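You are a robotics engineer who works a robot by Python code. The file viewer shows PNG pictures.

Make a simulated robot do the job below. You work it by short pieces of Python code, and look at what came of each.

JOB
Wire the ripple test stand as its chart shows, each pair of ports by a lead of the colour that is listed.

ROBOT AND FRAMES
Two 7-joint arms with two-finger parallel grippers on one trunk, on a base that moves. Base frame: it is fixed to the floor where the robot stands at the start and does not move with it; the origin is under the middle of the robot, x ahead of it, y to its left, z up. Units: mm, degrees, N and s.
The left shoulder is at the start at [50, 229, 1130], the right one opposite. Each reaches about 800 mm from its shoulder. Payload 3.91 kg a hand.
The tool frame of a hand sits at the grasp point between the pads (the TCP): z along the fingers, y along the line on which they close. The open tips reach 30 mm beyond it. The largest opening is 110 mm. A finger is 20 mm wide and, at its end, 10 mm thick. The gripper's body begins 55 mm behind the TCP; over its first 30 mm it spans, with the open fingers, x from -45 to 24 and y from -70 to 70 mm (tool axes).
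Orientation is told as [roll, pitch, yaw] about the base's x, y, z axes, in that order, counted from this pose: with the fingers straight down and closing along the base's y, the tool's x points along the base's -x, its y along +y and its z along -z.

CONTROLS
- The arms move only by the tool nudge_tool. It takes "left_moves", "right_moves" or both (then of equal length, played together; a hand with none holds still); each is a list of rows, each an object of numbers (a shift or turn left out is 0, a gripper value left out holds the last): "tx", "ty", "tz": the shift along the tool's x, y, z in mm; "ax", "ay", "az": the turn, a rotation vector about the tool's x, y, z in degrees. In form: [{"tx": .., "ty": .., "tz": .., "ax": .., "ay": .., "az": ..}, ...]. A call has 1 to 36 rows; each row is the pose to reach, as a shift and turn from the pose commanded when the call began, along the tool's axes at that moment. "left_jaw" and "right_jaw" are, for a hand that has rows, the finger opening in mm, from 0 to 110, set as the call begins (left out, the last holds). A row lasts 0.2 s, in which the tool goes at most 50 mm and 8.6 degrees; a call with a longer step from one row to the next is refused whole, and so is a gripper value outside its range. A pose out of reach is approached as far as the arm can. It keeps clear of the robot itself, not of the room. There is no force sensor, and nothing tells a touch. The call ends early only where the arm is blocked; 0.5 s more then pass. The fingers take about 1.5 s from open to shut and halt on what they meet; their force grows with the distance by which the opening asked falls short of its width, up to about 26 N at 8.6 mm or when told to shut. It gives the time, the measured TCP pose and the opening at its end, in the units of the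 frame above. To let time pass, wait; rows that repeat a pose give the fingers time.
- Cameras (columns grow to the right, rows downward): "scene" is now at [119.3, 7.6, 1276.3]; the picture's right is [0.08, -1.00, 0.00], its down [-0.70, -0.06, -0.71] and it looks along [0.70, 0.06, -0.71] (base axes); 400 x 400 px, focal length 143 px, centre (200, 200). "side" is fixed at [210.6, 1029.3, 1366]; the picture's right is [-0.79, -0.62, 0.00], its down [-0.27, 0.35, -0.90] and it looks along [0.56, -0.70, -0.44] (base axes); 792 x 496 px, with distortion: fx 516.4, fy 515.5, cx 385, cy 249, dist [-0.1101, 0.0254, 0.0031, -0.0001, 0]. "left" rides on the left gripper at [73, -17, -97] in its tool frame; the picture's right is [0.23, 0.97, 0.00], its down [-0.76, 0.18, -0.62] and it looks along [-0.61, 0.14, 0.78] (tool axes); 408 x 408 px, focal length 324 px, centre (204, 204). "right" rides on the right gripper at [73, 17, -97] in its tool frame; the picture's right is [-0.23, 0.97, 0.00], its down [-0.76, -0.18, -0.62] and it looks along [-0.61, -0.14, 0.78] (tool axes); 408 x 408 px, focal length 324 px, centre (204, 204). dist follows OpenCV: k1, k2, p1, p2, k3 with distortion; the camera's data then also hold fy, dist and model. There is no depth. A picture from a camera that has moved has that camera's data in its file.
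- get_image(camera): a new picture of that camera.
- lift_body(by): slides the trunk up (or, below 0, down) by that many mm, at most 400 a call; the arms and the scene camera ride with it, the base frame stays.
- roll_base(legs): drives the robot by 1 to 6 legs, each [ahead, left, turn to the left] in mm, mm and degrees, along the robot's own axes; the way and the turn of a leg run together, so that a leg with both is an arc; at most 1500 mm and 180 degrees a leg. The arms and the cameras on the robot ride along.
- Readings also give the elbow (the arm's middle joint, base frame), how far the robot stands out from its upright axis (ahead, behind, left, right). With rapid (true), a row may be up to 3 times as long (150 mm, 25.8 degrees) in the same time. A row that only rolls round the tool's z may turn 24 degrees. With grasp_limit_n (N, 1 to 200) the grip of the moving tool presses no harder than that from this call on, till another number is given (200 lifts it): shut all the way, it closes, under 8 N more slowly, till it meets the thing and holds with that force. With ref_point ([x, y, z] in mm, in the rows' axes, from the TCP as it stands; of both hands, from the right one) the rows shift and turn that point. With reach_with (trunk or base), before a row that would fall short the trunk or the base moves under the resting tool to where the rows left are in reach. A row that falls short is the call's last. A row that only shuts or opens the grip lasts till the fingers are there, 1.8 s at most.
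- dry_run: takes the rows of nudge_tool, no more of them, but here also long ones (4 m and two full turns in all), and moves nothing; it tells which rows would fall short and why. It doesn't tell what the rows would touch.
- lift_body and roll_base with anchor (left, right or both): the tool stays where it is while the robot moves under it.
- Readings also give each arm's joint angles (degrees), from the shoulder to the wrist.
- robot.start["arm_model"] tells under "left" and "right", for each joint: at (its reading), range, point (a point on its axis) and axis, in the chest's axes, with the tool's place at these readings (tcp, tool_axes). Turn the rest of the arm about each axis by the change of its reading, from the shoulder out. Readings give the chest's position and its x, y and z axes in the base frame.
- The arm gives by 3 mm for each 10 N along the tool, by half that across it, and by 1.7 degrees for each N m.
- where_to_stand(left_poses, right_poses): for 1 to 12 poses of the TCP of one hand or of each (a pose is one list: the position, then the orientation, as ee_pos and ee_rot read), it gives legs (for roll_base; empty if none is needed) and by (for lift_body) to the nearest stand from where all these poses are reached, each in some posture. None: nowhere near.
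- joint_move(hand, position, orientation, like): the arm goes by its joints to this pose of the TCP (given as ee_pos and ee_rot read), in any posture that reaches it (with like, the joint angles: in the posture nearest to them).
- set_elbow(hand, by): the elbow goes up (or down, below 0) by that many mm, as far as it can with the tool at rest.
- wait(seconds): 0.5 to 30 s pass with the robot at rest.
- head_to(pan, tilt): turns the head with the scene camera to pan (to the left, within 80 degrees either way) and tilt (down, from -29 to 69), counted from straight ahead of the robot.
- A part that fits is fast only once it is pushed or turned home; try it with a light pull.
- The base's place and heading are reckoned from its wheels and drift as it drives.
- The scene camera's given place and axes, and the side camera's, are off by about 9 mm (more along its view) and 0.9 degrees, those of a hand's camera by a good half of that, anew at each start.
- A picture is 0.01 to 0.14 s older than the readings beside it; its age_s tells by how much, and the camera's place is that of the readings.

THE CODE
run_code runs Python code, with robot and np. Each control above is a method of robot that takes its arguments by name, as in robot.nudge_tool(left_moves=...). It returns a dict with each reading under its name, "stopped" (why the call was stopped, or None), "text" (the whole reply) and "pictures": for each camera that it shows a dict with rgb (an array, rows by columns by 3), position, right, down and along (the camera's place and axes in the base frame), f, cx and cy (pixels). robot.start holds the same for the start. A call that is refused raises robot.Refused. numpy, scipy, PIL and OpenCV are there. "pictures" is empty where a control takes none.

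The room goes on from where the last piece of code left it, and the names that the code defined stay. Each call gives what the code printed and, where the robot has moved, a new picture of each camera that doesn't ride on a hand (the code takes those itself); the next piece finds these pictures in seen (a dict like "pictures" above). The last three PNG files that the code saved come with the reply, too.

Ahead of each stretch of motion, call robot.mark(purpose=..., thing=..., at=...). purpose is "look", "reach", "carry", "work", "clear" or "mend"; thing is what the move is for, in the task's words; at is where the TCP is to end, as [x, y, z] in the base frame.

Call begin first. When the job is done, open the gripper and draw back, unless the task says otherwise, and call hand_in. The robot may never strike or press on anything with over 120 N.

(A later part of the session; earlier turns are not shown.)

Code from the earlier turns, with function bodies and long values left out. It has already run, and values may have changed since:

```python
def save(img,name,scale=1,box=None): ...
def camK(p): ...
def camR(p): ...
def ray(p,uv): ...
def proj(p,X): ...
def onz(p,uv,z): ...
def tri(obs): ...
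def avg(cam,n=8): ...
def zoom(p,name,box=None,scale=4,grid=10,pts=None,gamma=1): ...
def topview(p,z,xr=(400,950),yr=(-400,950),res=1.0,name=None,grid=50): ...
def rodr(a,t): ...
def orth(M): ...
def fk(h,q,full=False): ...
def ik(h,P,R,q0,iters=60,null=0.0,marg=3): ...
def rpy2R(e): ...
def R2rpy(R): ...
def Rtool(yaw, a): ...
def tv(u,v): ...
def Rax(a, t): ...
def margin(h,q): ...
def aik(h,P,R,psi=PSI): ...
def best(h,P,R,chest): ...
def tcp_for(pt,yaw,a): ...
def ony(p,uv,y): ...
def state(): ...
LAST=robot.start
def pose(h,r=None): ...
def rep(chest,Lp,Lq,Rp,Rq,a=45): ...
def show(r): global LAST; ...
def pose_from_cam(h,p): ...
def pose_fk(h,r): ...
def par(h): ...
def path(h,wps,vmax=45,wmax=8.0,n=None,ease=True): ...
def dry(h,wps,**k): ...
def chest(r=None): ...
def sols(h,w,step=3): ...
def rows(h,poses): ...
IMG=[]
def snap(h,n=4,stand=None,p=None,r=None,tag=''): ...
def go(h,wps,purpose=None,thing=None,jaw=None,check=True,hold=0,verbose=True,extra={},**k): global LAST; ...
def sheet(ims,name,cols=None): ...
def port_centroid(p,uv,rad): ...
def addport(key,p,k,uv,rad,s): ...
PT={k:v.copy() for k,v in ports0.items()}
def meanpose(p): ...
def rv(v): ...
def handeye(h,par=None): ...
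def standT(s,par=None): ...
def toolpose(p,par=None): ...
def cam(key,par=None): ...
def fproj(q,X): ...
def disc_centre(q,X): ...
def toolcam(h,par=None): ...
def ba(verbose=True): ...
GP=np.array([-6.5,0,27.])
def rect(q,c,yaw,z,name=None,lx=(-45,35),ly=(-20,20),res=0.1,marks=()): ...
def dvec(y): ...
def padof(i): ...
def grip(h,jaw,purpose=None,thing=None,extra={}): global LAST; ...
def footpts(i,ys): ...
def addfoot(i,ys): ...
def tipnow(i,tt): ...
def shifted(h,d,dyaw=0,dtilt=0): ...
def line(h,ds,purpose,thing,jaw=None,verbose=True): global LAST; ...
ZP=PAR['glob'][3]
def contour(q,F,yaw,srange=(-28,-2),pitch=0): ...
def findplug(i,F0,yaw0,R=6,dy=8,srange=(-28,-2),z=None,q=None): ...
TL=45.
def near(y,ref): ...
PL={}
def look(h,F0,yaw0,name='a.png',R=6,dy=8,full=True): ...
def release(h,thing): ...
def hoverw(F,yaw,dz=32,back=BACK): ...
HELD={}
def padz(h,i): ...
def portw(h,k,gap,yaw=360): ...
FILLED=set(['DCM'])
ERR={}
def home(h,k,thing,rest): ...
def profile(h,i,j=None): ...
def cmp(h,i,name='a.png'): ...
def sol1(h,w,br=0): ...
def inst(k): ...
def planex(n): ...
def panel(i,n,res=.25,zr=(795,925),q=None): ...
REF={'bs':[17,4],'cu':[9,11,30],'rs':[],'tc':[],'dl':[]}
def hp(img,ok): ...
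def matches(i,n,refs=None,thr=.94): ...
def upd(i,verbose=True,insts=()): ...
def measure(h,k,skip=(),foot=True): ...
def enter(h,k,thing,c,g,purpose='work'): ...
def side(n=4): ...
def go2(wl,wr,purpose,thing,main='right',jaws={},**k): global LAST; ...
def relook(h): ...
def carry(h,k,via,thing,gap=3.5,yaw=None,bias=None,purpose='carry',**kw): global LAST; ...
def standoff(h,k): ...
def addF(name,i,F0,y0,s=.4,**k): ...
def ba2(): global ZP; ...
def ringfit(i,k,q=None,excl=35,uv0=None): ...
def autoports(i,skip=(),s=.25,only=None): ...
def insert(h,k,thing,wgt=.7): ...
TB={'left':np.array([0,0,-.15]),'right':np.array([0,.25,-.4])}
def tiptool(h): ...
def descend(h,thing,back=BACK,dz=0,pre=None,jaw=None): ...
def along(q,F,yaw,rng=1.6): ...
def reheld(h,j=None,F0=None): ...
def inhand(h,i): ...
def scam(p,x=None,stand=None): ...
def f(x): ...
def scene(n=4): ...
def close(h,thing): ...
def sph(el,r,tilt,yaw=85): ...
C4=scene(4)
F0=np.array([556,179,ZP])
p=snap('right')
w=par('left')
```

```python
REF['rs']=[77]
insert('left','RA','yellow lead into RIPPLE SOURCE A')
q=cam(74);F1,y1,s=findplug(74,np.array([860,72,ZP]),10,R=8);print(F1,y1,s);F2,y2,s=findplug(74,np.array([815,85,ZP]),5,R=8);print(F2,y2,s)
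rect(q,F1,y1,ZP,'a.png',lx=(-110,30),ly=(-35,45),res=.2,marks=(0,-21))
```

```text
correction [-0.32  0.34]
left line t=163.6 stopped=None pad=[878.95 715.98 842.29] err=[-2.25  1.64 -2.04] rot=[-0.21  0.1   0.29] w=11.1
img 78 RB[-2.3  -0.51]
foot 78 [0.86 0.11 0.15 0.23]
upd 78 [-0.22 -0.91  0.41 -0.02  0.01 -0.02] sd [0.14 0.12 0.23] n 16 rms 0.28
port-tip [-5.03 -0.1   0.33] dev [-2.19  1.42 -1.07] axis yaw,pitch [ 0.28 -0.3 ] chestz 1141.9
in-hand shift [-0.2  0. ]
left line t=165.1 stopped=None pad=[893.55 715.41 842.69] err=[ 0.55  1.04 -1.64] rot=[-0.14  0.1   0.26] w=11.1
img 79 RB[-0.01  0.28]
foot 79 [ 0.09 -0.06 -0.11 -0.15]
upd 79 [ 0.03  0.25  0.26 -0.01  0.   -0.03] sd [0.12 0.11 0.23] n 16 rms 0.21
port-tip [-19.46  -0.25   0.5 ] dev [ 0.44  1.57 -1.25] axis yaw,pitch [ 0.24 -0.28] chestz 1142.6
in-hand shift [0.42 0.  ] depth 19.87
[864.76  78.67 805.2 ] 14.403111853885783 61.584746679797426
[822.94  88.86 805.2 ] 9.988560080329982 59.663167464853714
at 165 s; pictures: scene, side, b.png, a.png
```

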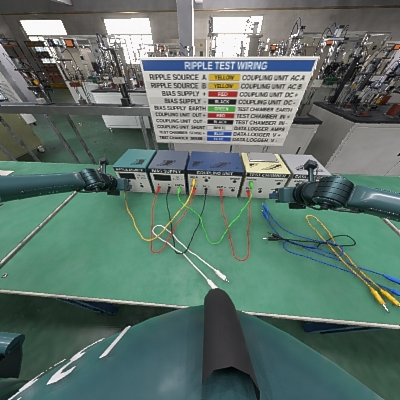

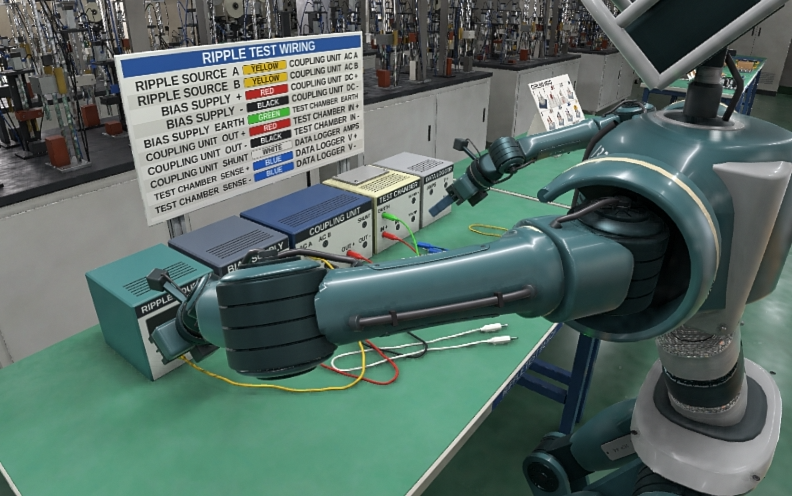

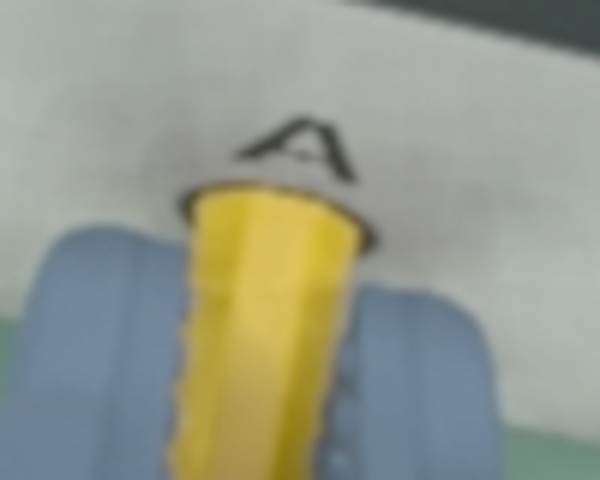

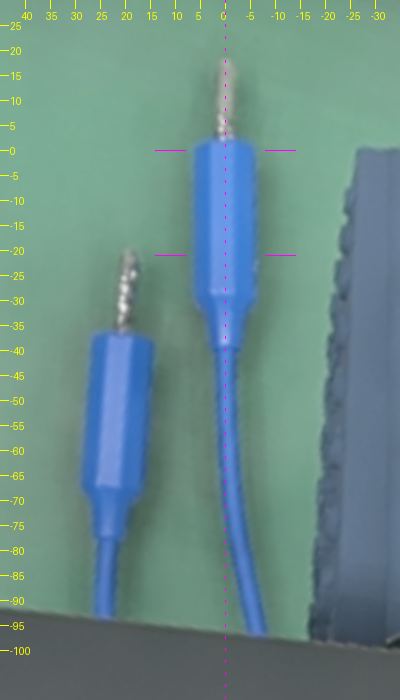

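```python
release('left','yellow lead');w=par('left')
go2([[w[0]-22,w[1],w[2]+30,360,45],[790,720,935,350,45]],[hoverw(F1,y1,dz=28)],'reach','blue lead',jaws={'right':16},vmax=30)
F,y=look('right',F1,y1);autoports(PL['right']['i'],skip=FILLED)
```

```text
grip left t 165.6 w 32.0 err [-1.15  0.54  1.56] None
left n=7 t=167.5 stopped=None pad=[787.11 720.6  934.99] err=[-3.02  0.58 -0.09] w=32.0 q=[104.0, 83.7, -115.2, 110.1, -112.5, 36.5, 28.1] el=[370.2, 862.0, 1149.7] chestz=1146.4
right n=7 t=167.5 stopped=None pad=[843.81  74.77 832.79] err=[-1.55  1.11 -0.39] w=15.7 q=[75.5, 56.4, -99.6, 100.1, -141.2, 36.5, 56.7] el=[489.2, -150.5, 1097.8] chestz=1146.4
plug img 80 F [865.14  79.56 805.2 ] yaw 15.2 score 33 moved [0.38 0.88]
img 80
at 167 s; pictures: scene, side, a.png
```

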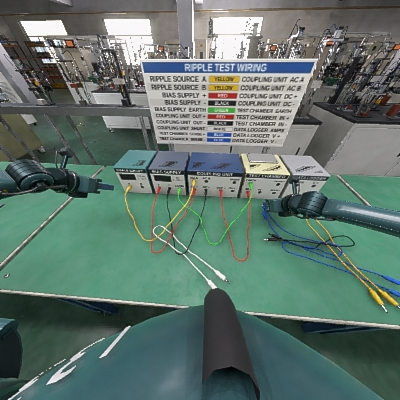

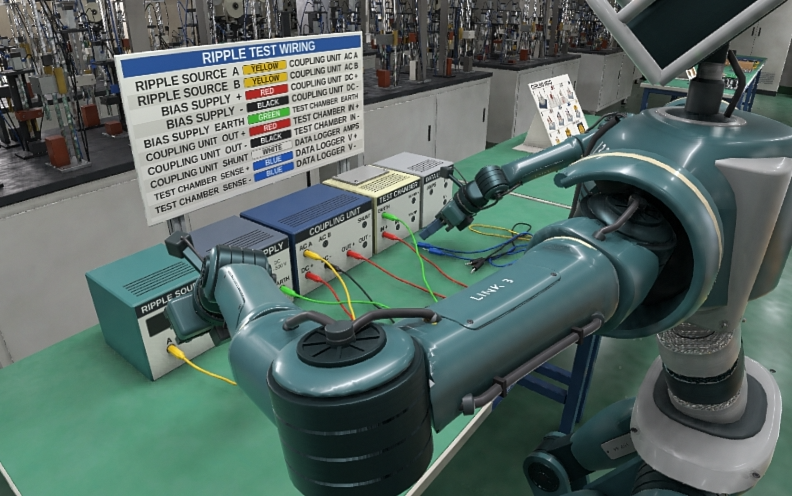

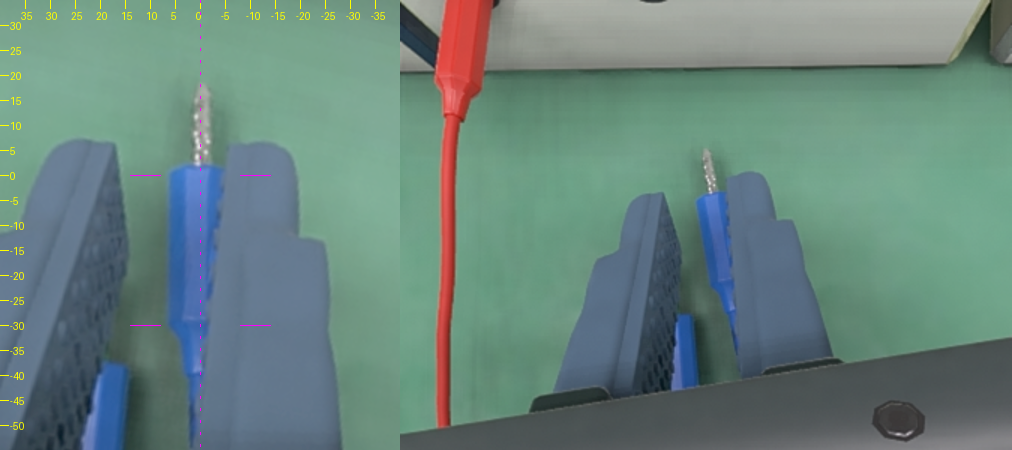

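```python
PL['right']['F']=PL['right']['F']-.6*dvec(104.5);PL['right']['yaw']=14.5
descend('right','blue lead',back=19.8);close('right','blue lead')
w=par('right')
carry('right','VM',[[w[0]-6,w[1]-6,835,11,45],[822,-20,868,3,45],[830,-108,855,0,45]],'blue lead to DATA LOGGER V -',gap=5)
```

```text
down img 81 plug rel pad [19.57  0.48  0.43] dyaw -0.8 score 53 shift [-0.44 -0.81  0.  ]
grip right t 169.3 w 11.1 err [-1.02  0.05 -0.09] None
held img 82 [19.46 -0.12  0.65]
right n=12 t=172.1 stopped=None w=11.1 q=[79.7, 66.3, -102.4, 82.5, -118.9, 26.6, 36.7] el=[451.7, -179.0, 1112.7]
img 83 VM[ 1.83 -0.25]
foot 83 [-0.05  0.02 -0.01]
upd 83 [-0.03  0.77  0.18  0.    0.    0.01] sd [0.39 0.16 0.66] n 0 rms 0.12
port-tip [5.97 0.78 0.57] dev [-0.97 -0.28 -0.57] axis yaw,pitch [-0.11  0.17] chestz 1144.6
in-hand shift [-0.02  0.  ]
at 172 s; pictures: scene, side, a.png
```

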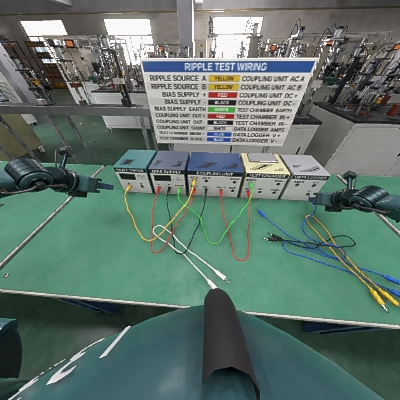

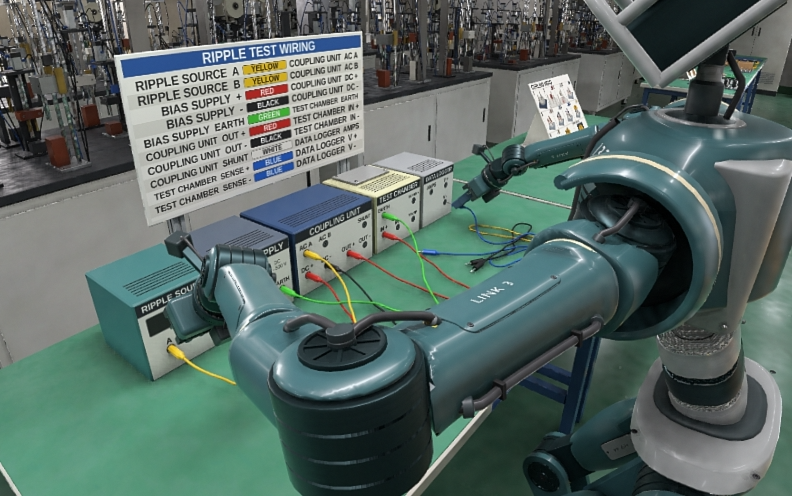

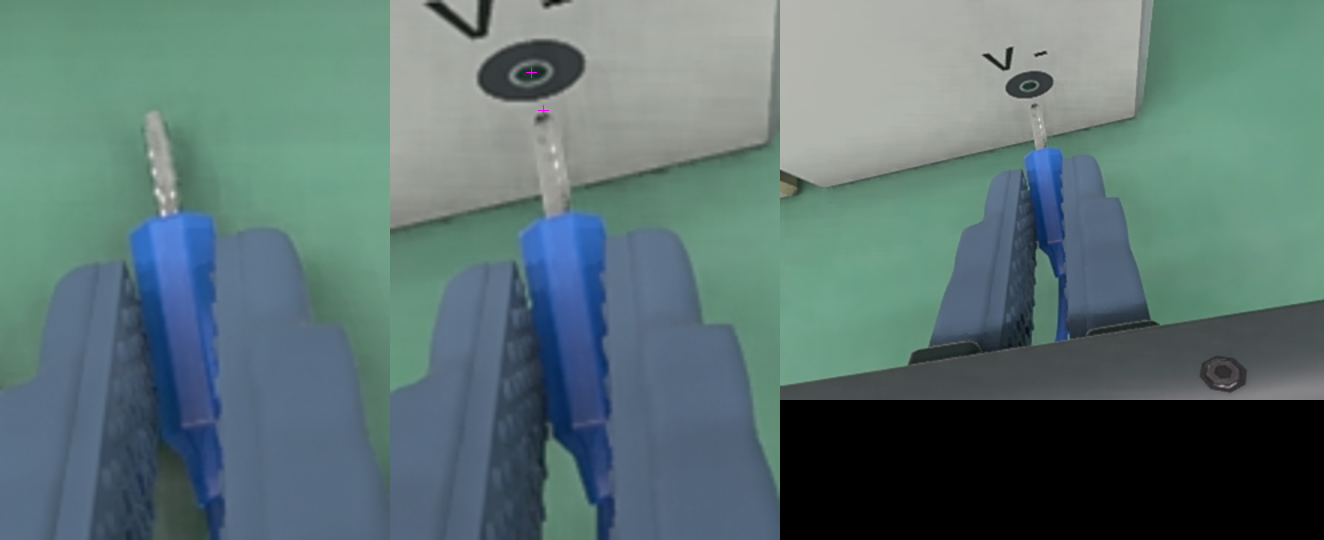

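```python
REF['dl']=[83]
insert('right','VM','blue lead into DATA LOGGER V -')
C4=scene(4);topview(C4,803,xr=(480,930),yr=(-300,200),res=.8,name='a.png')
```

```text
correction [0.55 0.4 ]
right line t=173.2 stopped=None pad=[ 881.61 -119.59  843.16] err=[-1.81 -0.   -1.27] rot=[-0.35  0.2  -0.15] w=11.1
img 84
foot 84 [-0.36 -0.29 -0.32]
upd 84 [ 0.21  0.31  0.19 -0.    0.01  0.02] sd [0.27 0.1  0.45] n 8 rms 0.19
port-tip [-6.    0.06  0.62] dev [-0.97 -0.11 -1.02] axis yaw,pitch [-0.08 -0.11] chestz 1144.5
in-hand shift [-0.32  0.  ]
right line t=174.8 stopped=None pad=[ 894.71 -119.79  842.06] err=[-0.51 -0.2  -2.37] rot=[-0.35  0.2  -0.15] w=11.1
img 85 VP[3.17 3.78]
foot 85 [-1.75 -1.74]
upd 85 [ 0.84  0.51  0.76 -0.03 -0.01  0.  ] sd [0.21 0.08 0.39] n 7 rms 0.35
port-tip [-19.18   0.02   0.41] dev [ 0.41 -0.07 -0.81] axis yaw,pitch [-0.12 -0.1 ] chestz 1144.4
in-hand shift [0.67 0.  ] depth 19.85
at 175 s; pictures: scene, side, b.png, a.png
```

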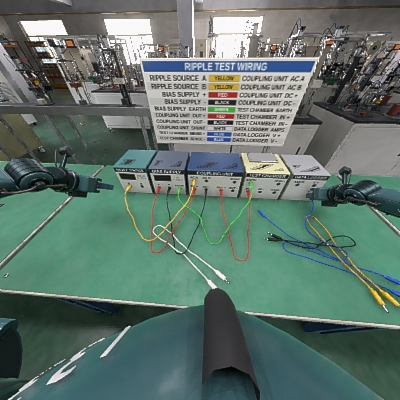

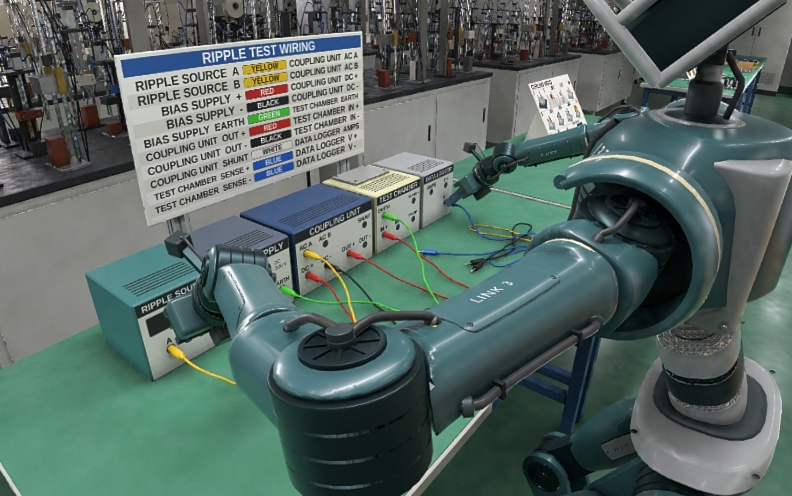

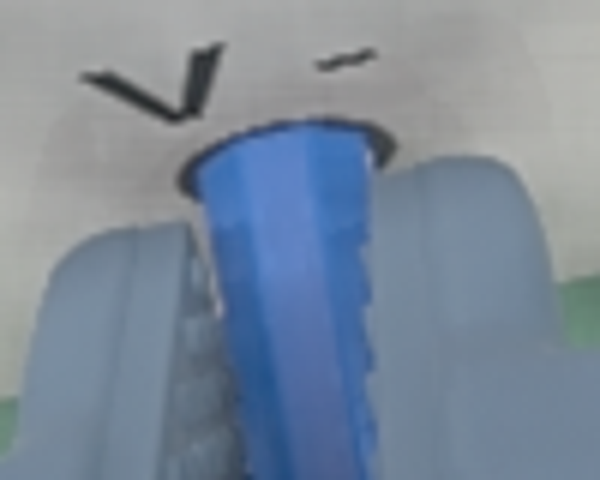

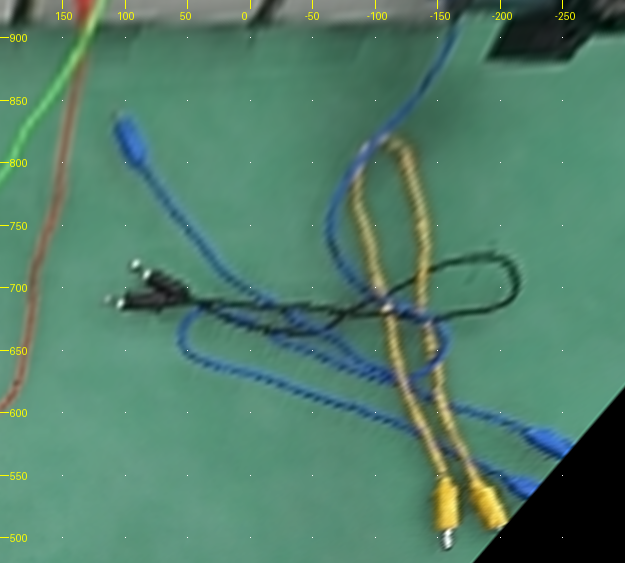

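```python
release('right','blue lead');w=par('right');F0=np.array([832,101,ZP])
go('right',[[w[0]-25,w[1]+3,w[2]+30,1,45],[825,0,885,14,45],hoverw(F0,28)],'reach','blue lead',jaw=28)
F,y=look('right',F0,28,R=8,dy=12)
```

```text
grip right t 175.5 w 31.8 err [-2.51 -0.2   1.73] None
right n=8 t=177.5 stopped=None pad=[810.45  90.81 836.84] err=[-3.94 -0.81 -0.39] rot=[-0.02 -0.12  0.03] w=28.1 q=[78.2, 61.1, -103.1, 104.5, -129.9, 28.1, 37.8] el=[474.7, -166.3, 1106.0] chestz=1144.6
plug img 86 F [830.34 105.92 805.2 ] yaw 28.3 score 58 moved [-1.66  4.92]
at 177 s; pictures: scene, side, a.png
```

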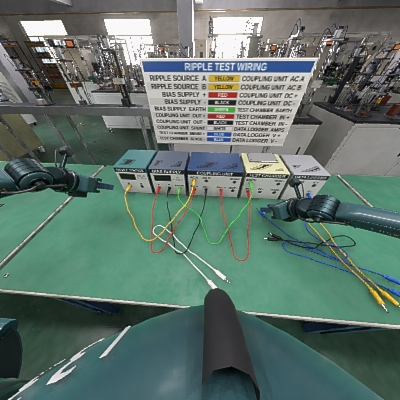

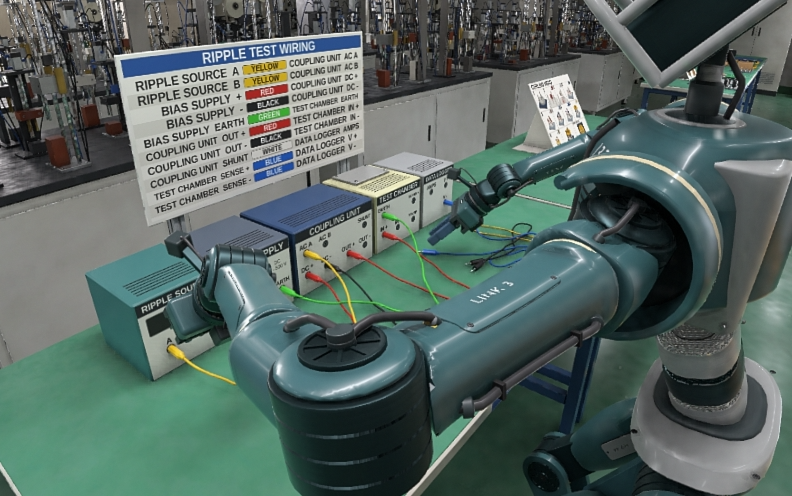

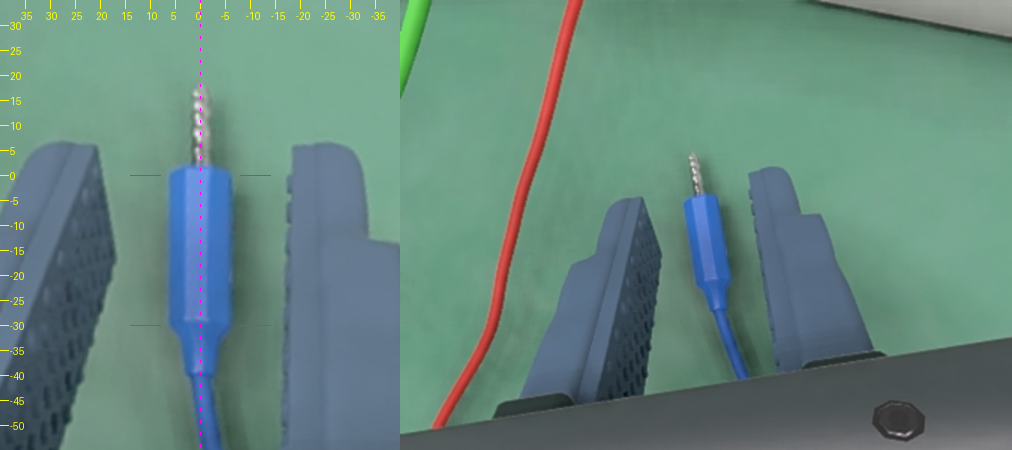

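```python
print(LAST['robot x, y, heading'],LAST['chest position'],{k:(v[0]-IMG[-1]['poses']['cmd'][0]).round(1).tolist() for k,v in IMG[-1]['poses'].items()})
descend('right','blue lead');close('right','blue lead')
w=par('right')
carry('right','SM',[[w[0]-2,w[1]-10,838,20,45]],'blue lead to TEST CHAMBER SENSE -',gap=5)
```

```text
[261.6, 329.2, -0.5] [263.4, 327.3, 1144.6] {'read': [-3.9, -0.8, -0.4], 'cam': [-2.6, 0.1, -0.3], 'fk': [-1.9, -0.4, -0.3], 'cmd': [0.0, 0.0, 0.0]}
down img 87 plug rel pad [19.   -1.31  0.09] dyaw 0.4 score 67 shift [ 1.56 -0.38  0.  ]
grip right t 179.4 w 11.1 err [-0.23 -0.22  0.31] None
held img 88 [18.69 -0.12  0.27]
right n=9 t=181.5 stopped=None w=11.0 q=[72.5, 55.1, -92.5, 95.4, -142.8, 45.7, 63.7] el=[493.4, -147.5, 1091.5]
img 89 IM[-0.59  1.63] SM[-0.47  1.79]
foot 89 [-1.33 -1.27 -1.09 -1.13 -1.14]
upd 89 [ 0.76 -0.34 -0.03 -0.01  0.01 -0.  ] sd [0.19 0.15 0.32] n 0 rms 0.15
port-tip [ 5.42 -0.14 -0.22] dev [-0.42  0.64  0.22] axis yaw,pitch [-0.11 -0.41] chestz 1147.4
in-hand shift [-0.04  0.  ]
at 182 s; pictures: scene, side, a.png
```

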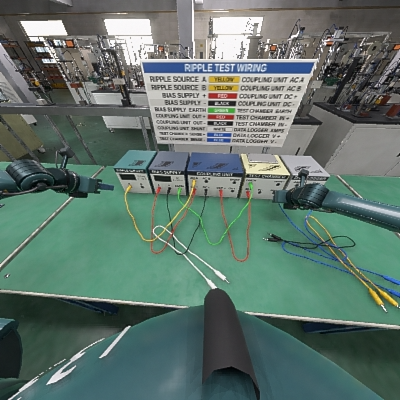

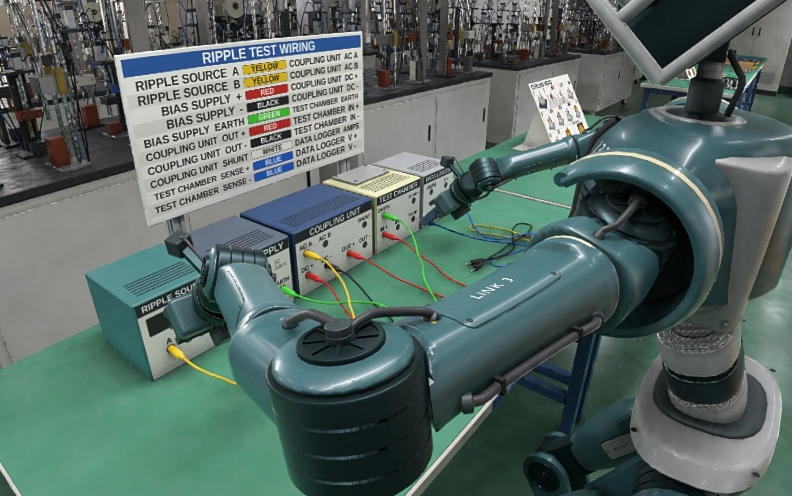

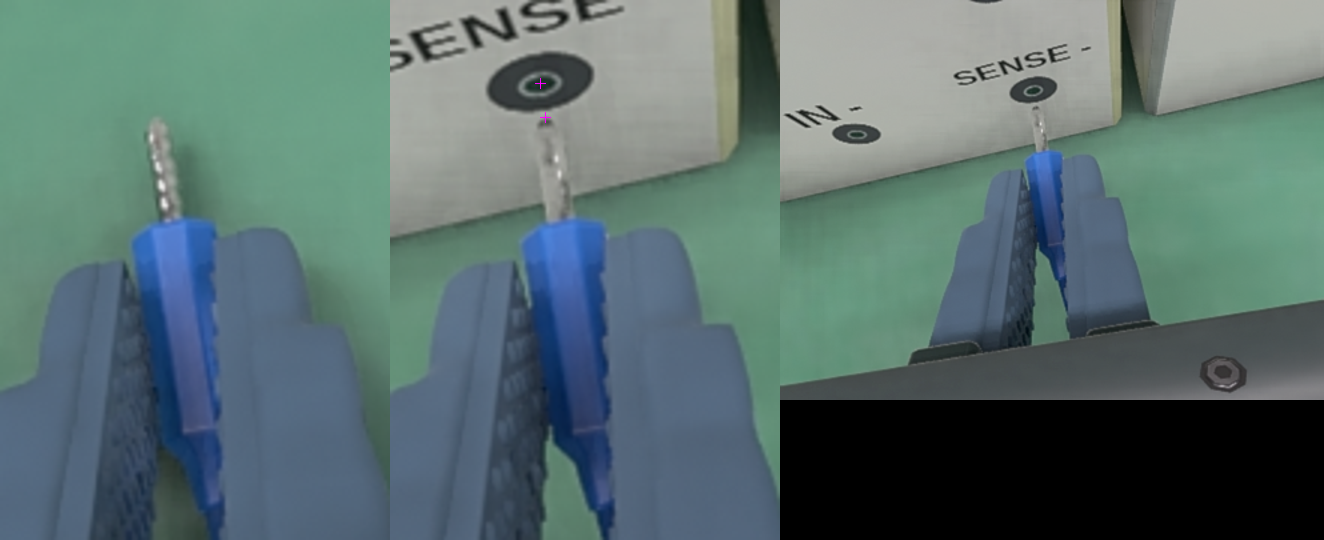

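```python
REF['tc']=[48,89,54]
insert('right','SM','blue lead into TEST CHAMBER SENSE -')
C4=scene(4);topview(C4,803,xr=(480,930),yr=(-300,200),res=.8,name='a.png')
```

```text
correction [-0.1  -0.15]
right line t=182.6 stopped=None pad=[881.47  31.07 844.34] err=[-1.81  1.41  0.01] rot=[ 0.07  0.3  -0.23] w=11.0
img 90 IM[-0.91  1.13]
foot 90 [-0.72 -0.67 -0.67 -0.68 -0.7 ]
upd 90 [ 0.48 -0.38 -0.16  0.    0.   -0.02] sd [0.12 0.09 0.2 ] n 22 rms 0.12
port-tip [-4.9  -0.09  0.76] dev [-1.53  0.69 -0.61] axis yaw,pitch [-0.11 -0.45] chestz 1147.4
in-hand shift [-0.32  0.  ]
right line t=184.1 stopped=None pad=[895.97  29.37 843.54] err=[ 0.89 -0.39 -0.79] rot=[0.14 0.3  0.04] w=11.0
img 91 IM[0.86 1.6 ] SP[2.55 2.16]
foot 91 [-1.43 -1.42 -1.44]
upd 91 [ 0.93  0.61 -0.23 -0.05  0.02 -0.02] sd [0.11 0.07 0.2 ] n 17 rms 0.21
port-tip [-19.29  -0.17   0.94] dev [ 1.06  0.77 -0.78] axis yaw,pitch [ 0.04 -0.48] chestz 1147.8
in-hand shift [0.56 0.  ] depth 19.85
at 184 s; pictures: scene, side, b.png, a.png
```

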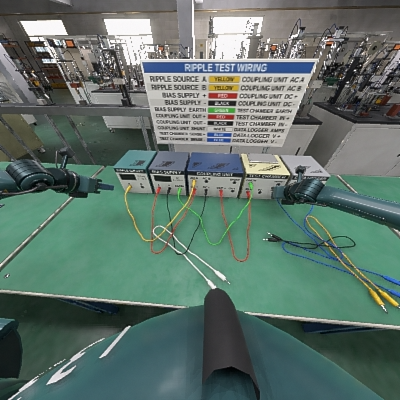

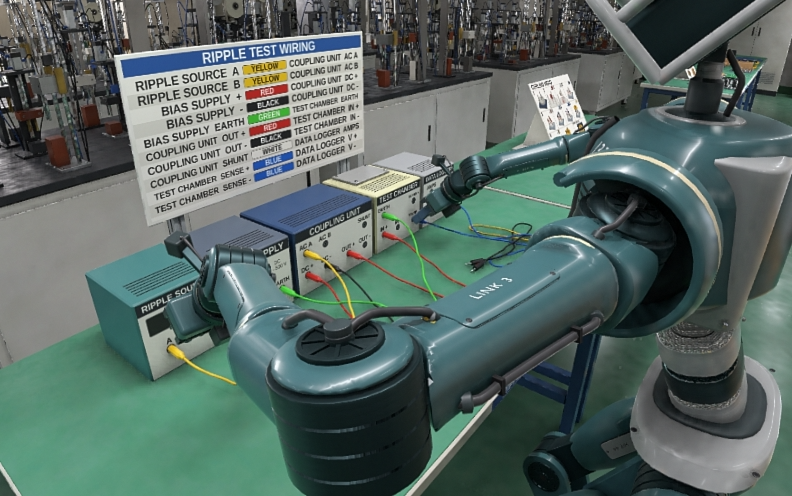

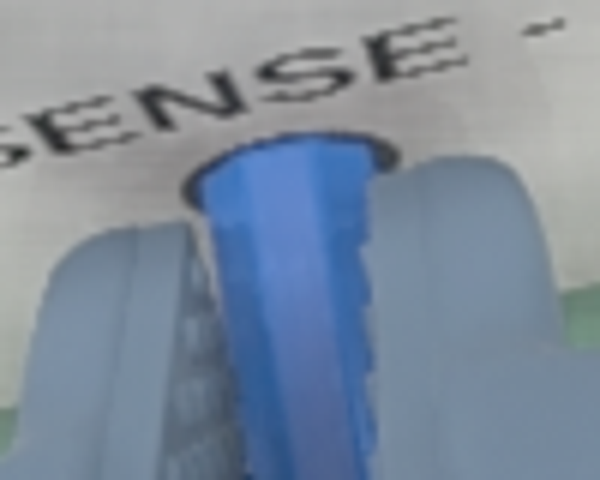

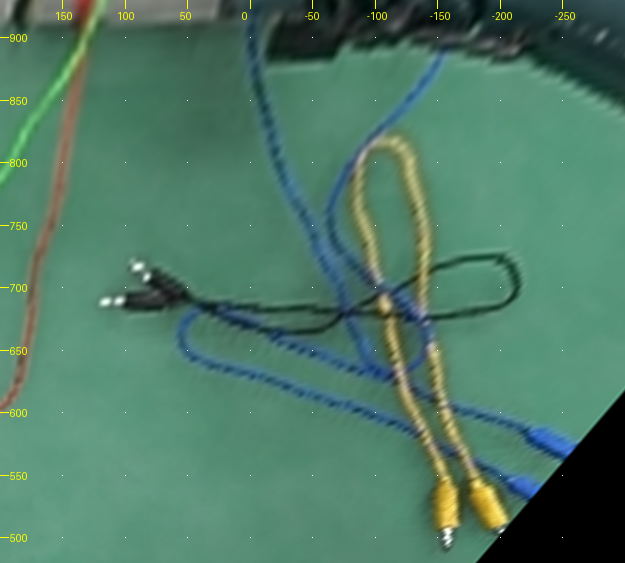

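```python
TB['right'][2]=-.35
release('right','blue lead');w=par('right')
go('right',[[w[0]-25,w[1],w[2]+30,3,45],[770,40,900,48,45],[692,52,872,88,45]],'reach','black lead',jaw=60)
p=snap('right');i92=p['id'];q=cam(i92)
zoom(p,'a.png',(60,30,340,270),4,grid=20,gamma=.6)
```

```text
grip right t 184.9 w 32.0 err [-2.11 -1.19  1.51] None
right n=13 t=187.9 stopped=None pad=[690.28  52.33 872.24] err=[-1.79  0.29  0.21] rot=[ 0.1  -0.14 -0.04] w=59.9 q=[76.4, 73.5, -93.9, 96.6, -48.6, 60.4, -84.0] el=[413.4, -194.9, 1115.1] chestz=1144.6
at 188 s; pictures: scene, side, a.png
```

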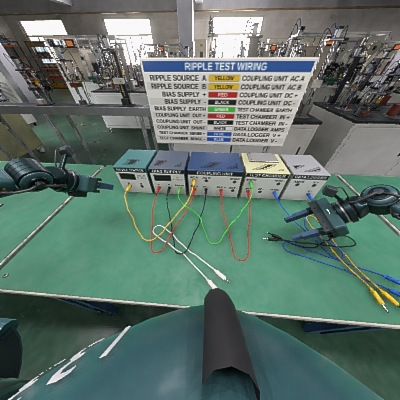

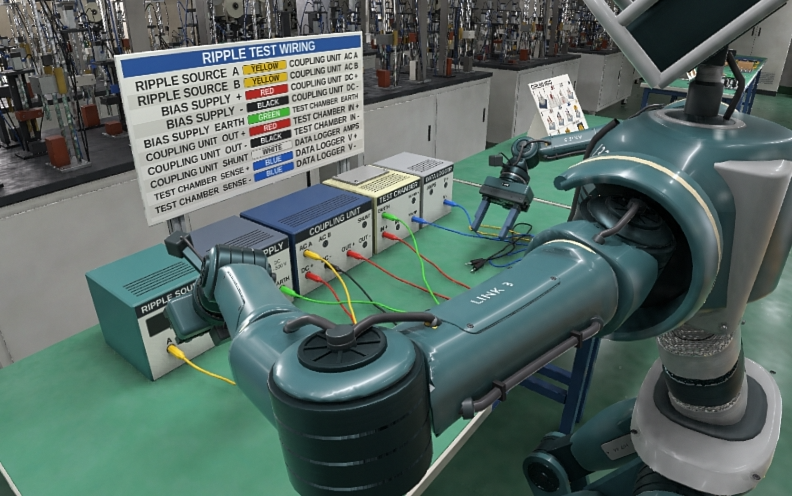

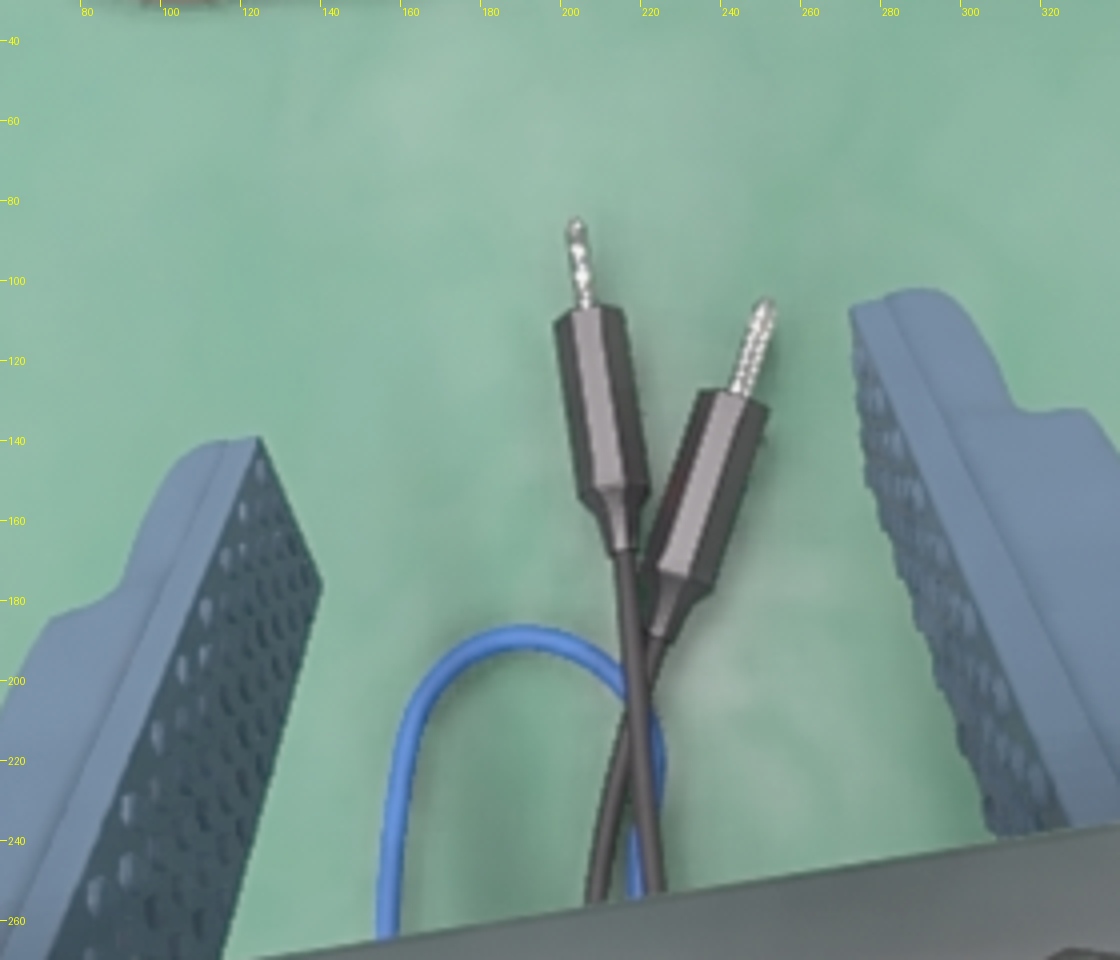

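```python
FA0=onz(q,(207,110),ZP);FB0=onz(q,(243,131),ZP)
FA,yA,s=findplug(i92,FA0,87,R=3);print(FA,yA,s);FB,yB,s=findplug(i92,FB0,58,R=3);print(FB,yB,s)
print('B in A frame',(FB-FA)@dvec(yA),(FB-FA)@dvec(yA+90))
sheet([rect(q,FA,yA,ZP,None,lx=(-75,25),ly=(-40,25),res=.15,marks=(18.9,1.6,-29.5,-39)),rect(q,FB,yB,ZP,None,lx=(-75,25),ly=(-25,40),res=.15,marks=(18.9,1.6,-29.5,-39))],'a.png')
```

```text
[690.69 102.63 805.2 ] 86.85925674560565 113.61568027200506
[710.6   83.21 805.2 ] 60.15598954482416 86.48430619154594
B in A frame -18.295071660026753 -20.93926732788359
at 188 s; pictures: a.png
```

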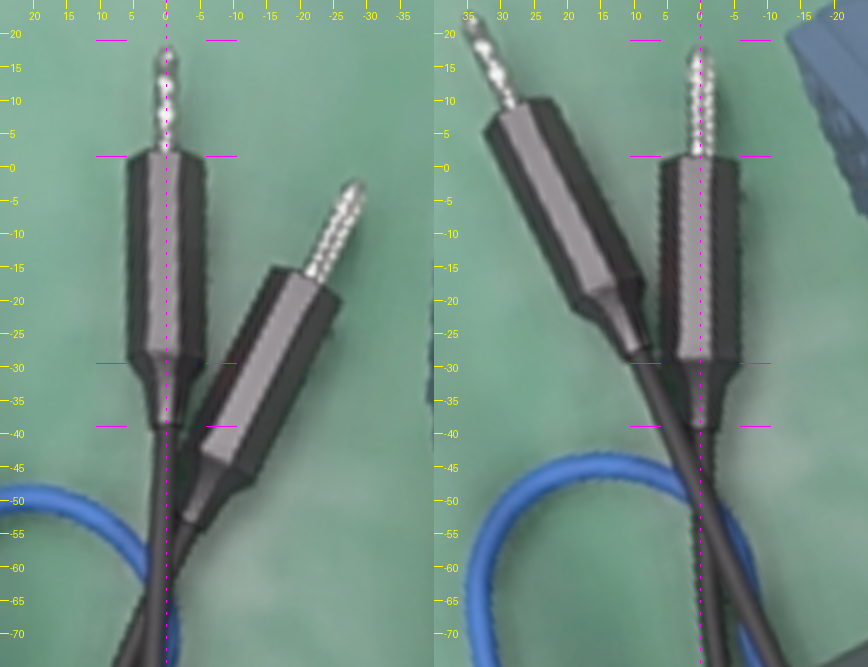

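```python
off=par('right')[:3]-padz('right',i92);off[2]=0;off*=.6;print(off)
piv=FA-62*dvec(yA)
def at(yaw,r,z): return [*(piv+r*dvec(yaw)+off)[:2],z,yaw,45]
go('right',[at(yA,59,830)],'reach','black lead',jaw=16,vmax=16,verbose=False)
p=snap('right');F,y,s=findplug(p['id'],FA,yA,R=3,dy=0);d=(F-3*dvec(yA)-padz('right',p['id']));print(F,y,s,d)
off=off+np.r_[d[:2],0]
go('right',[at(yA,59,812),at(yA,59,805.6),at(yA+9,58,805.4),at(yA+18,57,805.4)],'reach','black lead',vmax=9,wmax=5)
PL['right']=dict(F=piv+62*dvec(yA+18),yaw=yA+18,i=p['id'])
p=snap('right');F,y,s=findplug(p['id'],PL['right']['F'],yA+18,R=4,dy=12);print(F,y,s);PL['right']=dict(F=F,yaw=y,i=p['id'])
zoom(p,'a.png',(110,70,330,270),4,grid=20,gamma=.6)
```

```text
[1.05 0.04 0.  ]
[694.06 102.03 805.2 ] 86.96931226481037 50.6429956009964 [  4.16  -0.54 -24.26]
right n=8 t=191.6 stopped=None pad=[676.03  95.95 805.59] err=[-1.91  0.49  0.11] rot=[ 0.33 -0.06 -0.1 ] w=15.5 q=[68.8, 61.4, -94.1, 88.6, -50.4, 64.1, -97.3] el=[463.2, -166.5, 1083.8] chestz=1144.6
[676.62 103.47 805.2 ] 94.42453080250068 60.85129651204496
at 192 s; pictures: scene, side, a.png
```

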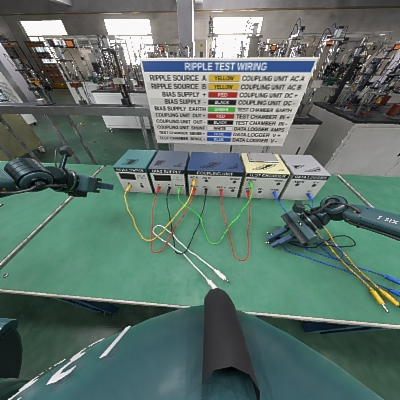

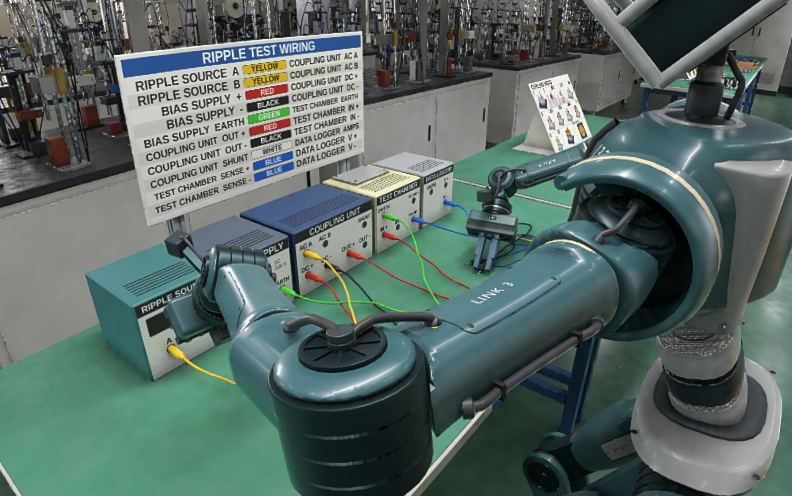

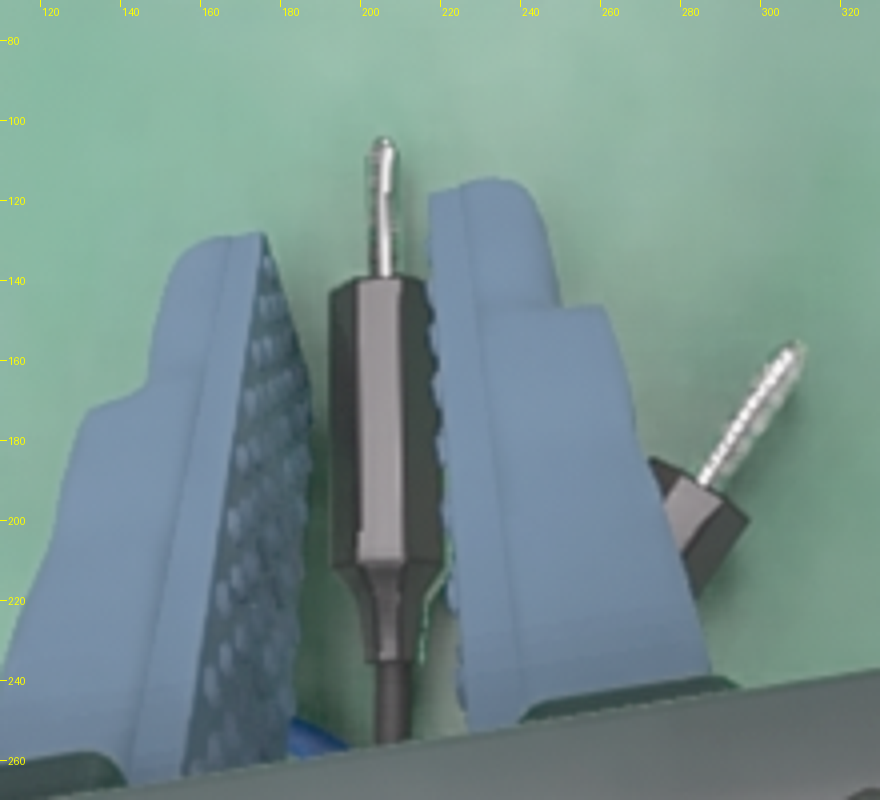

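```python
descend('right','black lead',back=19.5,dz=.3);close('right','black lead')
def lengths(h,ids):
    ims=[]
    for j in ids:
        H=HH[j];q=cam(j);ims.append(rect(q,H['F'],H['ty'],ZP,None,lx=(-46,24),ly=(-10,10),res=.1,marks=(18,2.3,-28.6,-39.5)))
    sheet(ims,'a.png')
HH={};cur=dict(HELD['right']);HH[cur['i']]=cur
for j in(59,66,88):
    P,R=toolpose(IMG[j]);reheld('right',j,P+R@GP+20*(R@(Rtool(0,45).T@[1,0,0])));HH[j]=dict(HELD['right'])
HELD['right']=cur
lengths('right',[cur['i'],59,66,88])
```

```text
down img 95 plug rel pad [19.87  0.34 -0.78] dyaw 2.2 score 82 shift [-0.33 -0.77  0.  ]
grip right t 193.3 w 11.0 err [-2.17 -0.65  0.91] None
held img 96 [19.65 -0.12 -0.08]
held img 59 [20.38 -0.12  0.32]
held img 66 [20.26 -0.12  0.74]
held img 88 [18.69 -0.12  0.27]
at 193 s; pictures: scene, side, a.png
```

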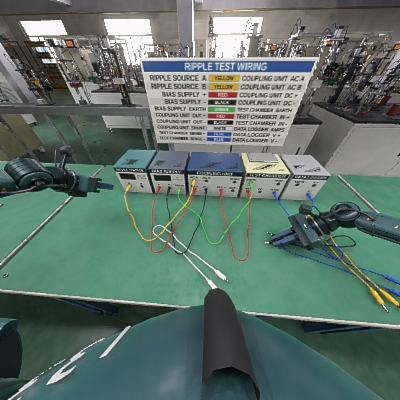

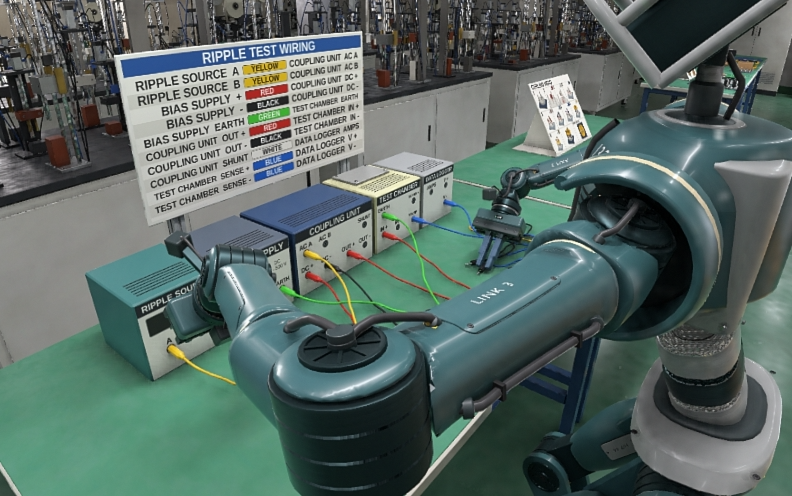

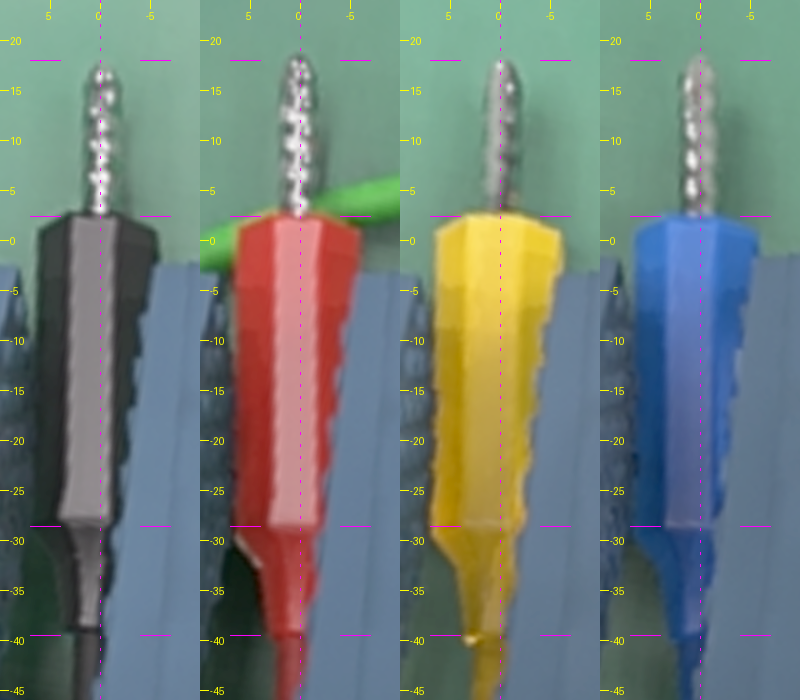

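```python
def setpitch(h,deg):
    H=HELD[h];P,R=toolpose(IMG[H['i']]);t=np.radians(deg);d=dvec(H['ty'])
    H['dt']=R.T@(d*np.cos(t)+np.array([0,0,np.sin(t)]));H['Ft']=R.T@(H['F']+6*t*d-P);H['pitch']=deg
def portw(h,k,gap,yaw=360):
    tl=TL-HELD[h].get('pitch',0);R=Rtool(yaw,tl);t=PT[k]-[gap,0,0]-R@(tiptool(h)-GP);return [*t,yaw,tl]
setpitch('right',-4.2)
w=par('right')
carry('right','IM',[[w[0]+6,w[1]+4,848,w[3]-10,45],[780,98,865,25,48]],'black lead to TEST CHAMBER IN -',gap=5)
C4=scene(4);topview(C4,803,xr=(480,930),yr=(-300,200),res=.8,name='b.png')
```

```text
right n=18 t=197.4 stopped=None w=11.0 q=[65.8, 48.4, -86.6, 98.6, -155.7, 53.3, 72.5] el=[511.9, -121.6, 1059.1]
img 97 IM[ 0.67 -0.  ]
foot 97 [-0.22 -0.24 -0.15]
upd 97 [ 0.36  0.4  -0.39 -0.01  0.01 -0.  ] sd [0.19 0.1  0.24] n 14 rms 0.25
port-tip [6.37 1.06 0.5 ] dev [-1.37 -0.56 -0.5 ] axis yaw,pitch [-0.01 -0.17] chestz 1147.8
in-hand shift [1.42 0.  ]
at 197 s; pictures: scene, side, a.png, b.png
```

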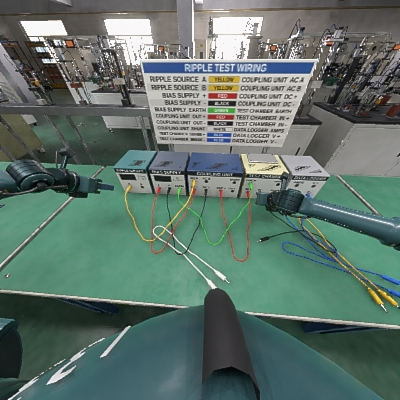

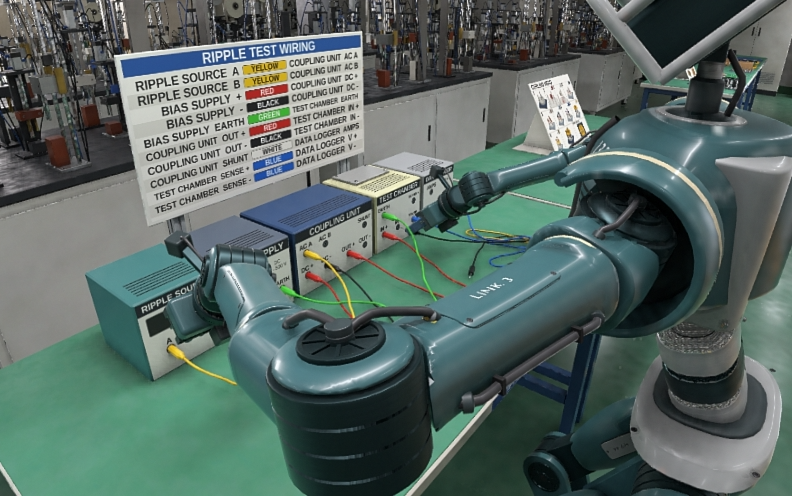

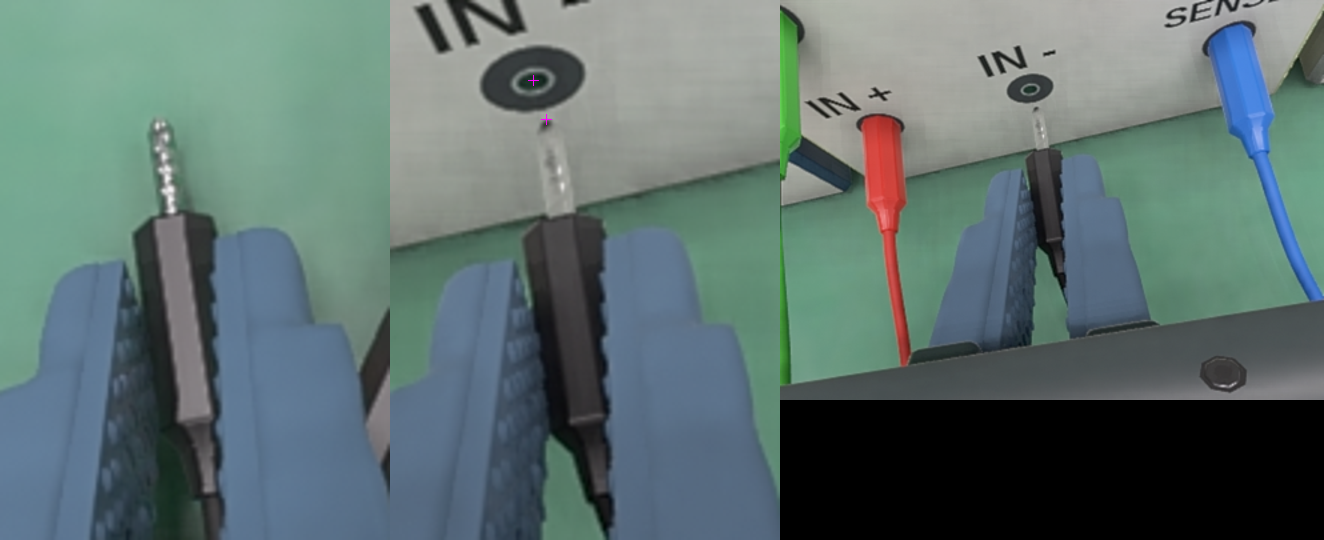

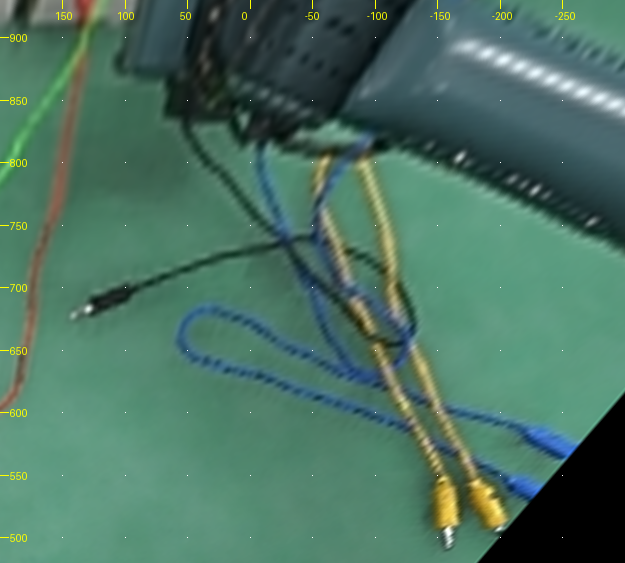

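```python
insert('right','IM','black lead into TEST CHAMBER IN -')
C4=scene(4);topview(C4,803,xr=(480,930),yr=(-300,250),res=.8,name='a.png')
```

```text
correction [0.74 0.35]
right line t=198.5 stopped=None pad=[879.95  96.2  843.81] err=[-3.71  0.68  0.23] rot=[ 0.   0.1 -0. ] w=11.0
img 98
foot 98 [-0.61 -0.67]
upd 98 [ 0.33 -0.46  0.15 -0.   -0.   -0.04] sd [0.13 0.08 0.18] n 21 rms 0.28
port-tip [-5.19 -0.   -0.06] dev [-2.18 -0.24 -0.29] axis yaw,pitch [-0.01 -0.18] chestz 1147.8
in-hand shift [-0.38  0.  ]
right line t=200.1 stopped=None pad=[894.91  95.65 842.38] err=[-0.51  0.08 -1.17] rot=[0.07 0.2  0.08] w=10.9
img 99
foot 99 [-0.51 -0.5 ]
upd 99 [ 0.15  0.02  0.6   0.    0.   -0.07] sd [0.1  0.07 0.16] n 19 rms 0.41
port-tip [-18.86  -0.03  -0.03] dev [-0.31 -0.21 -0.31] axis yaw,pitch [-0.02 -0.28] chestz 1147.8
in-hand shift [0.79 0.  ] depth 19.65
at 200 s; pictures: scene, side, b.png, a.png
```

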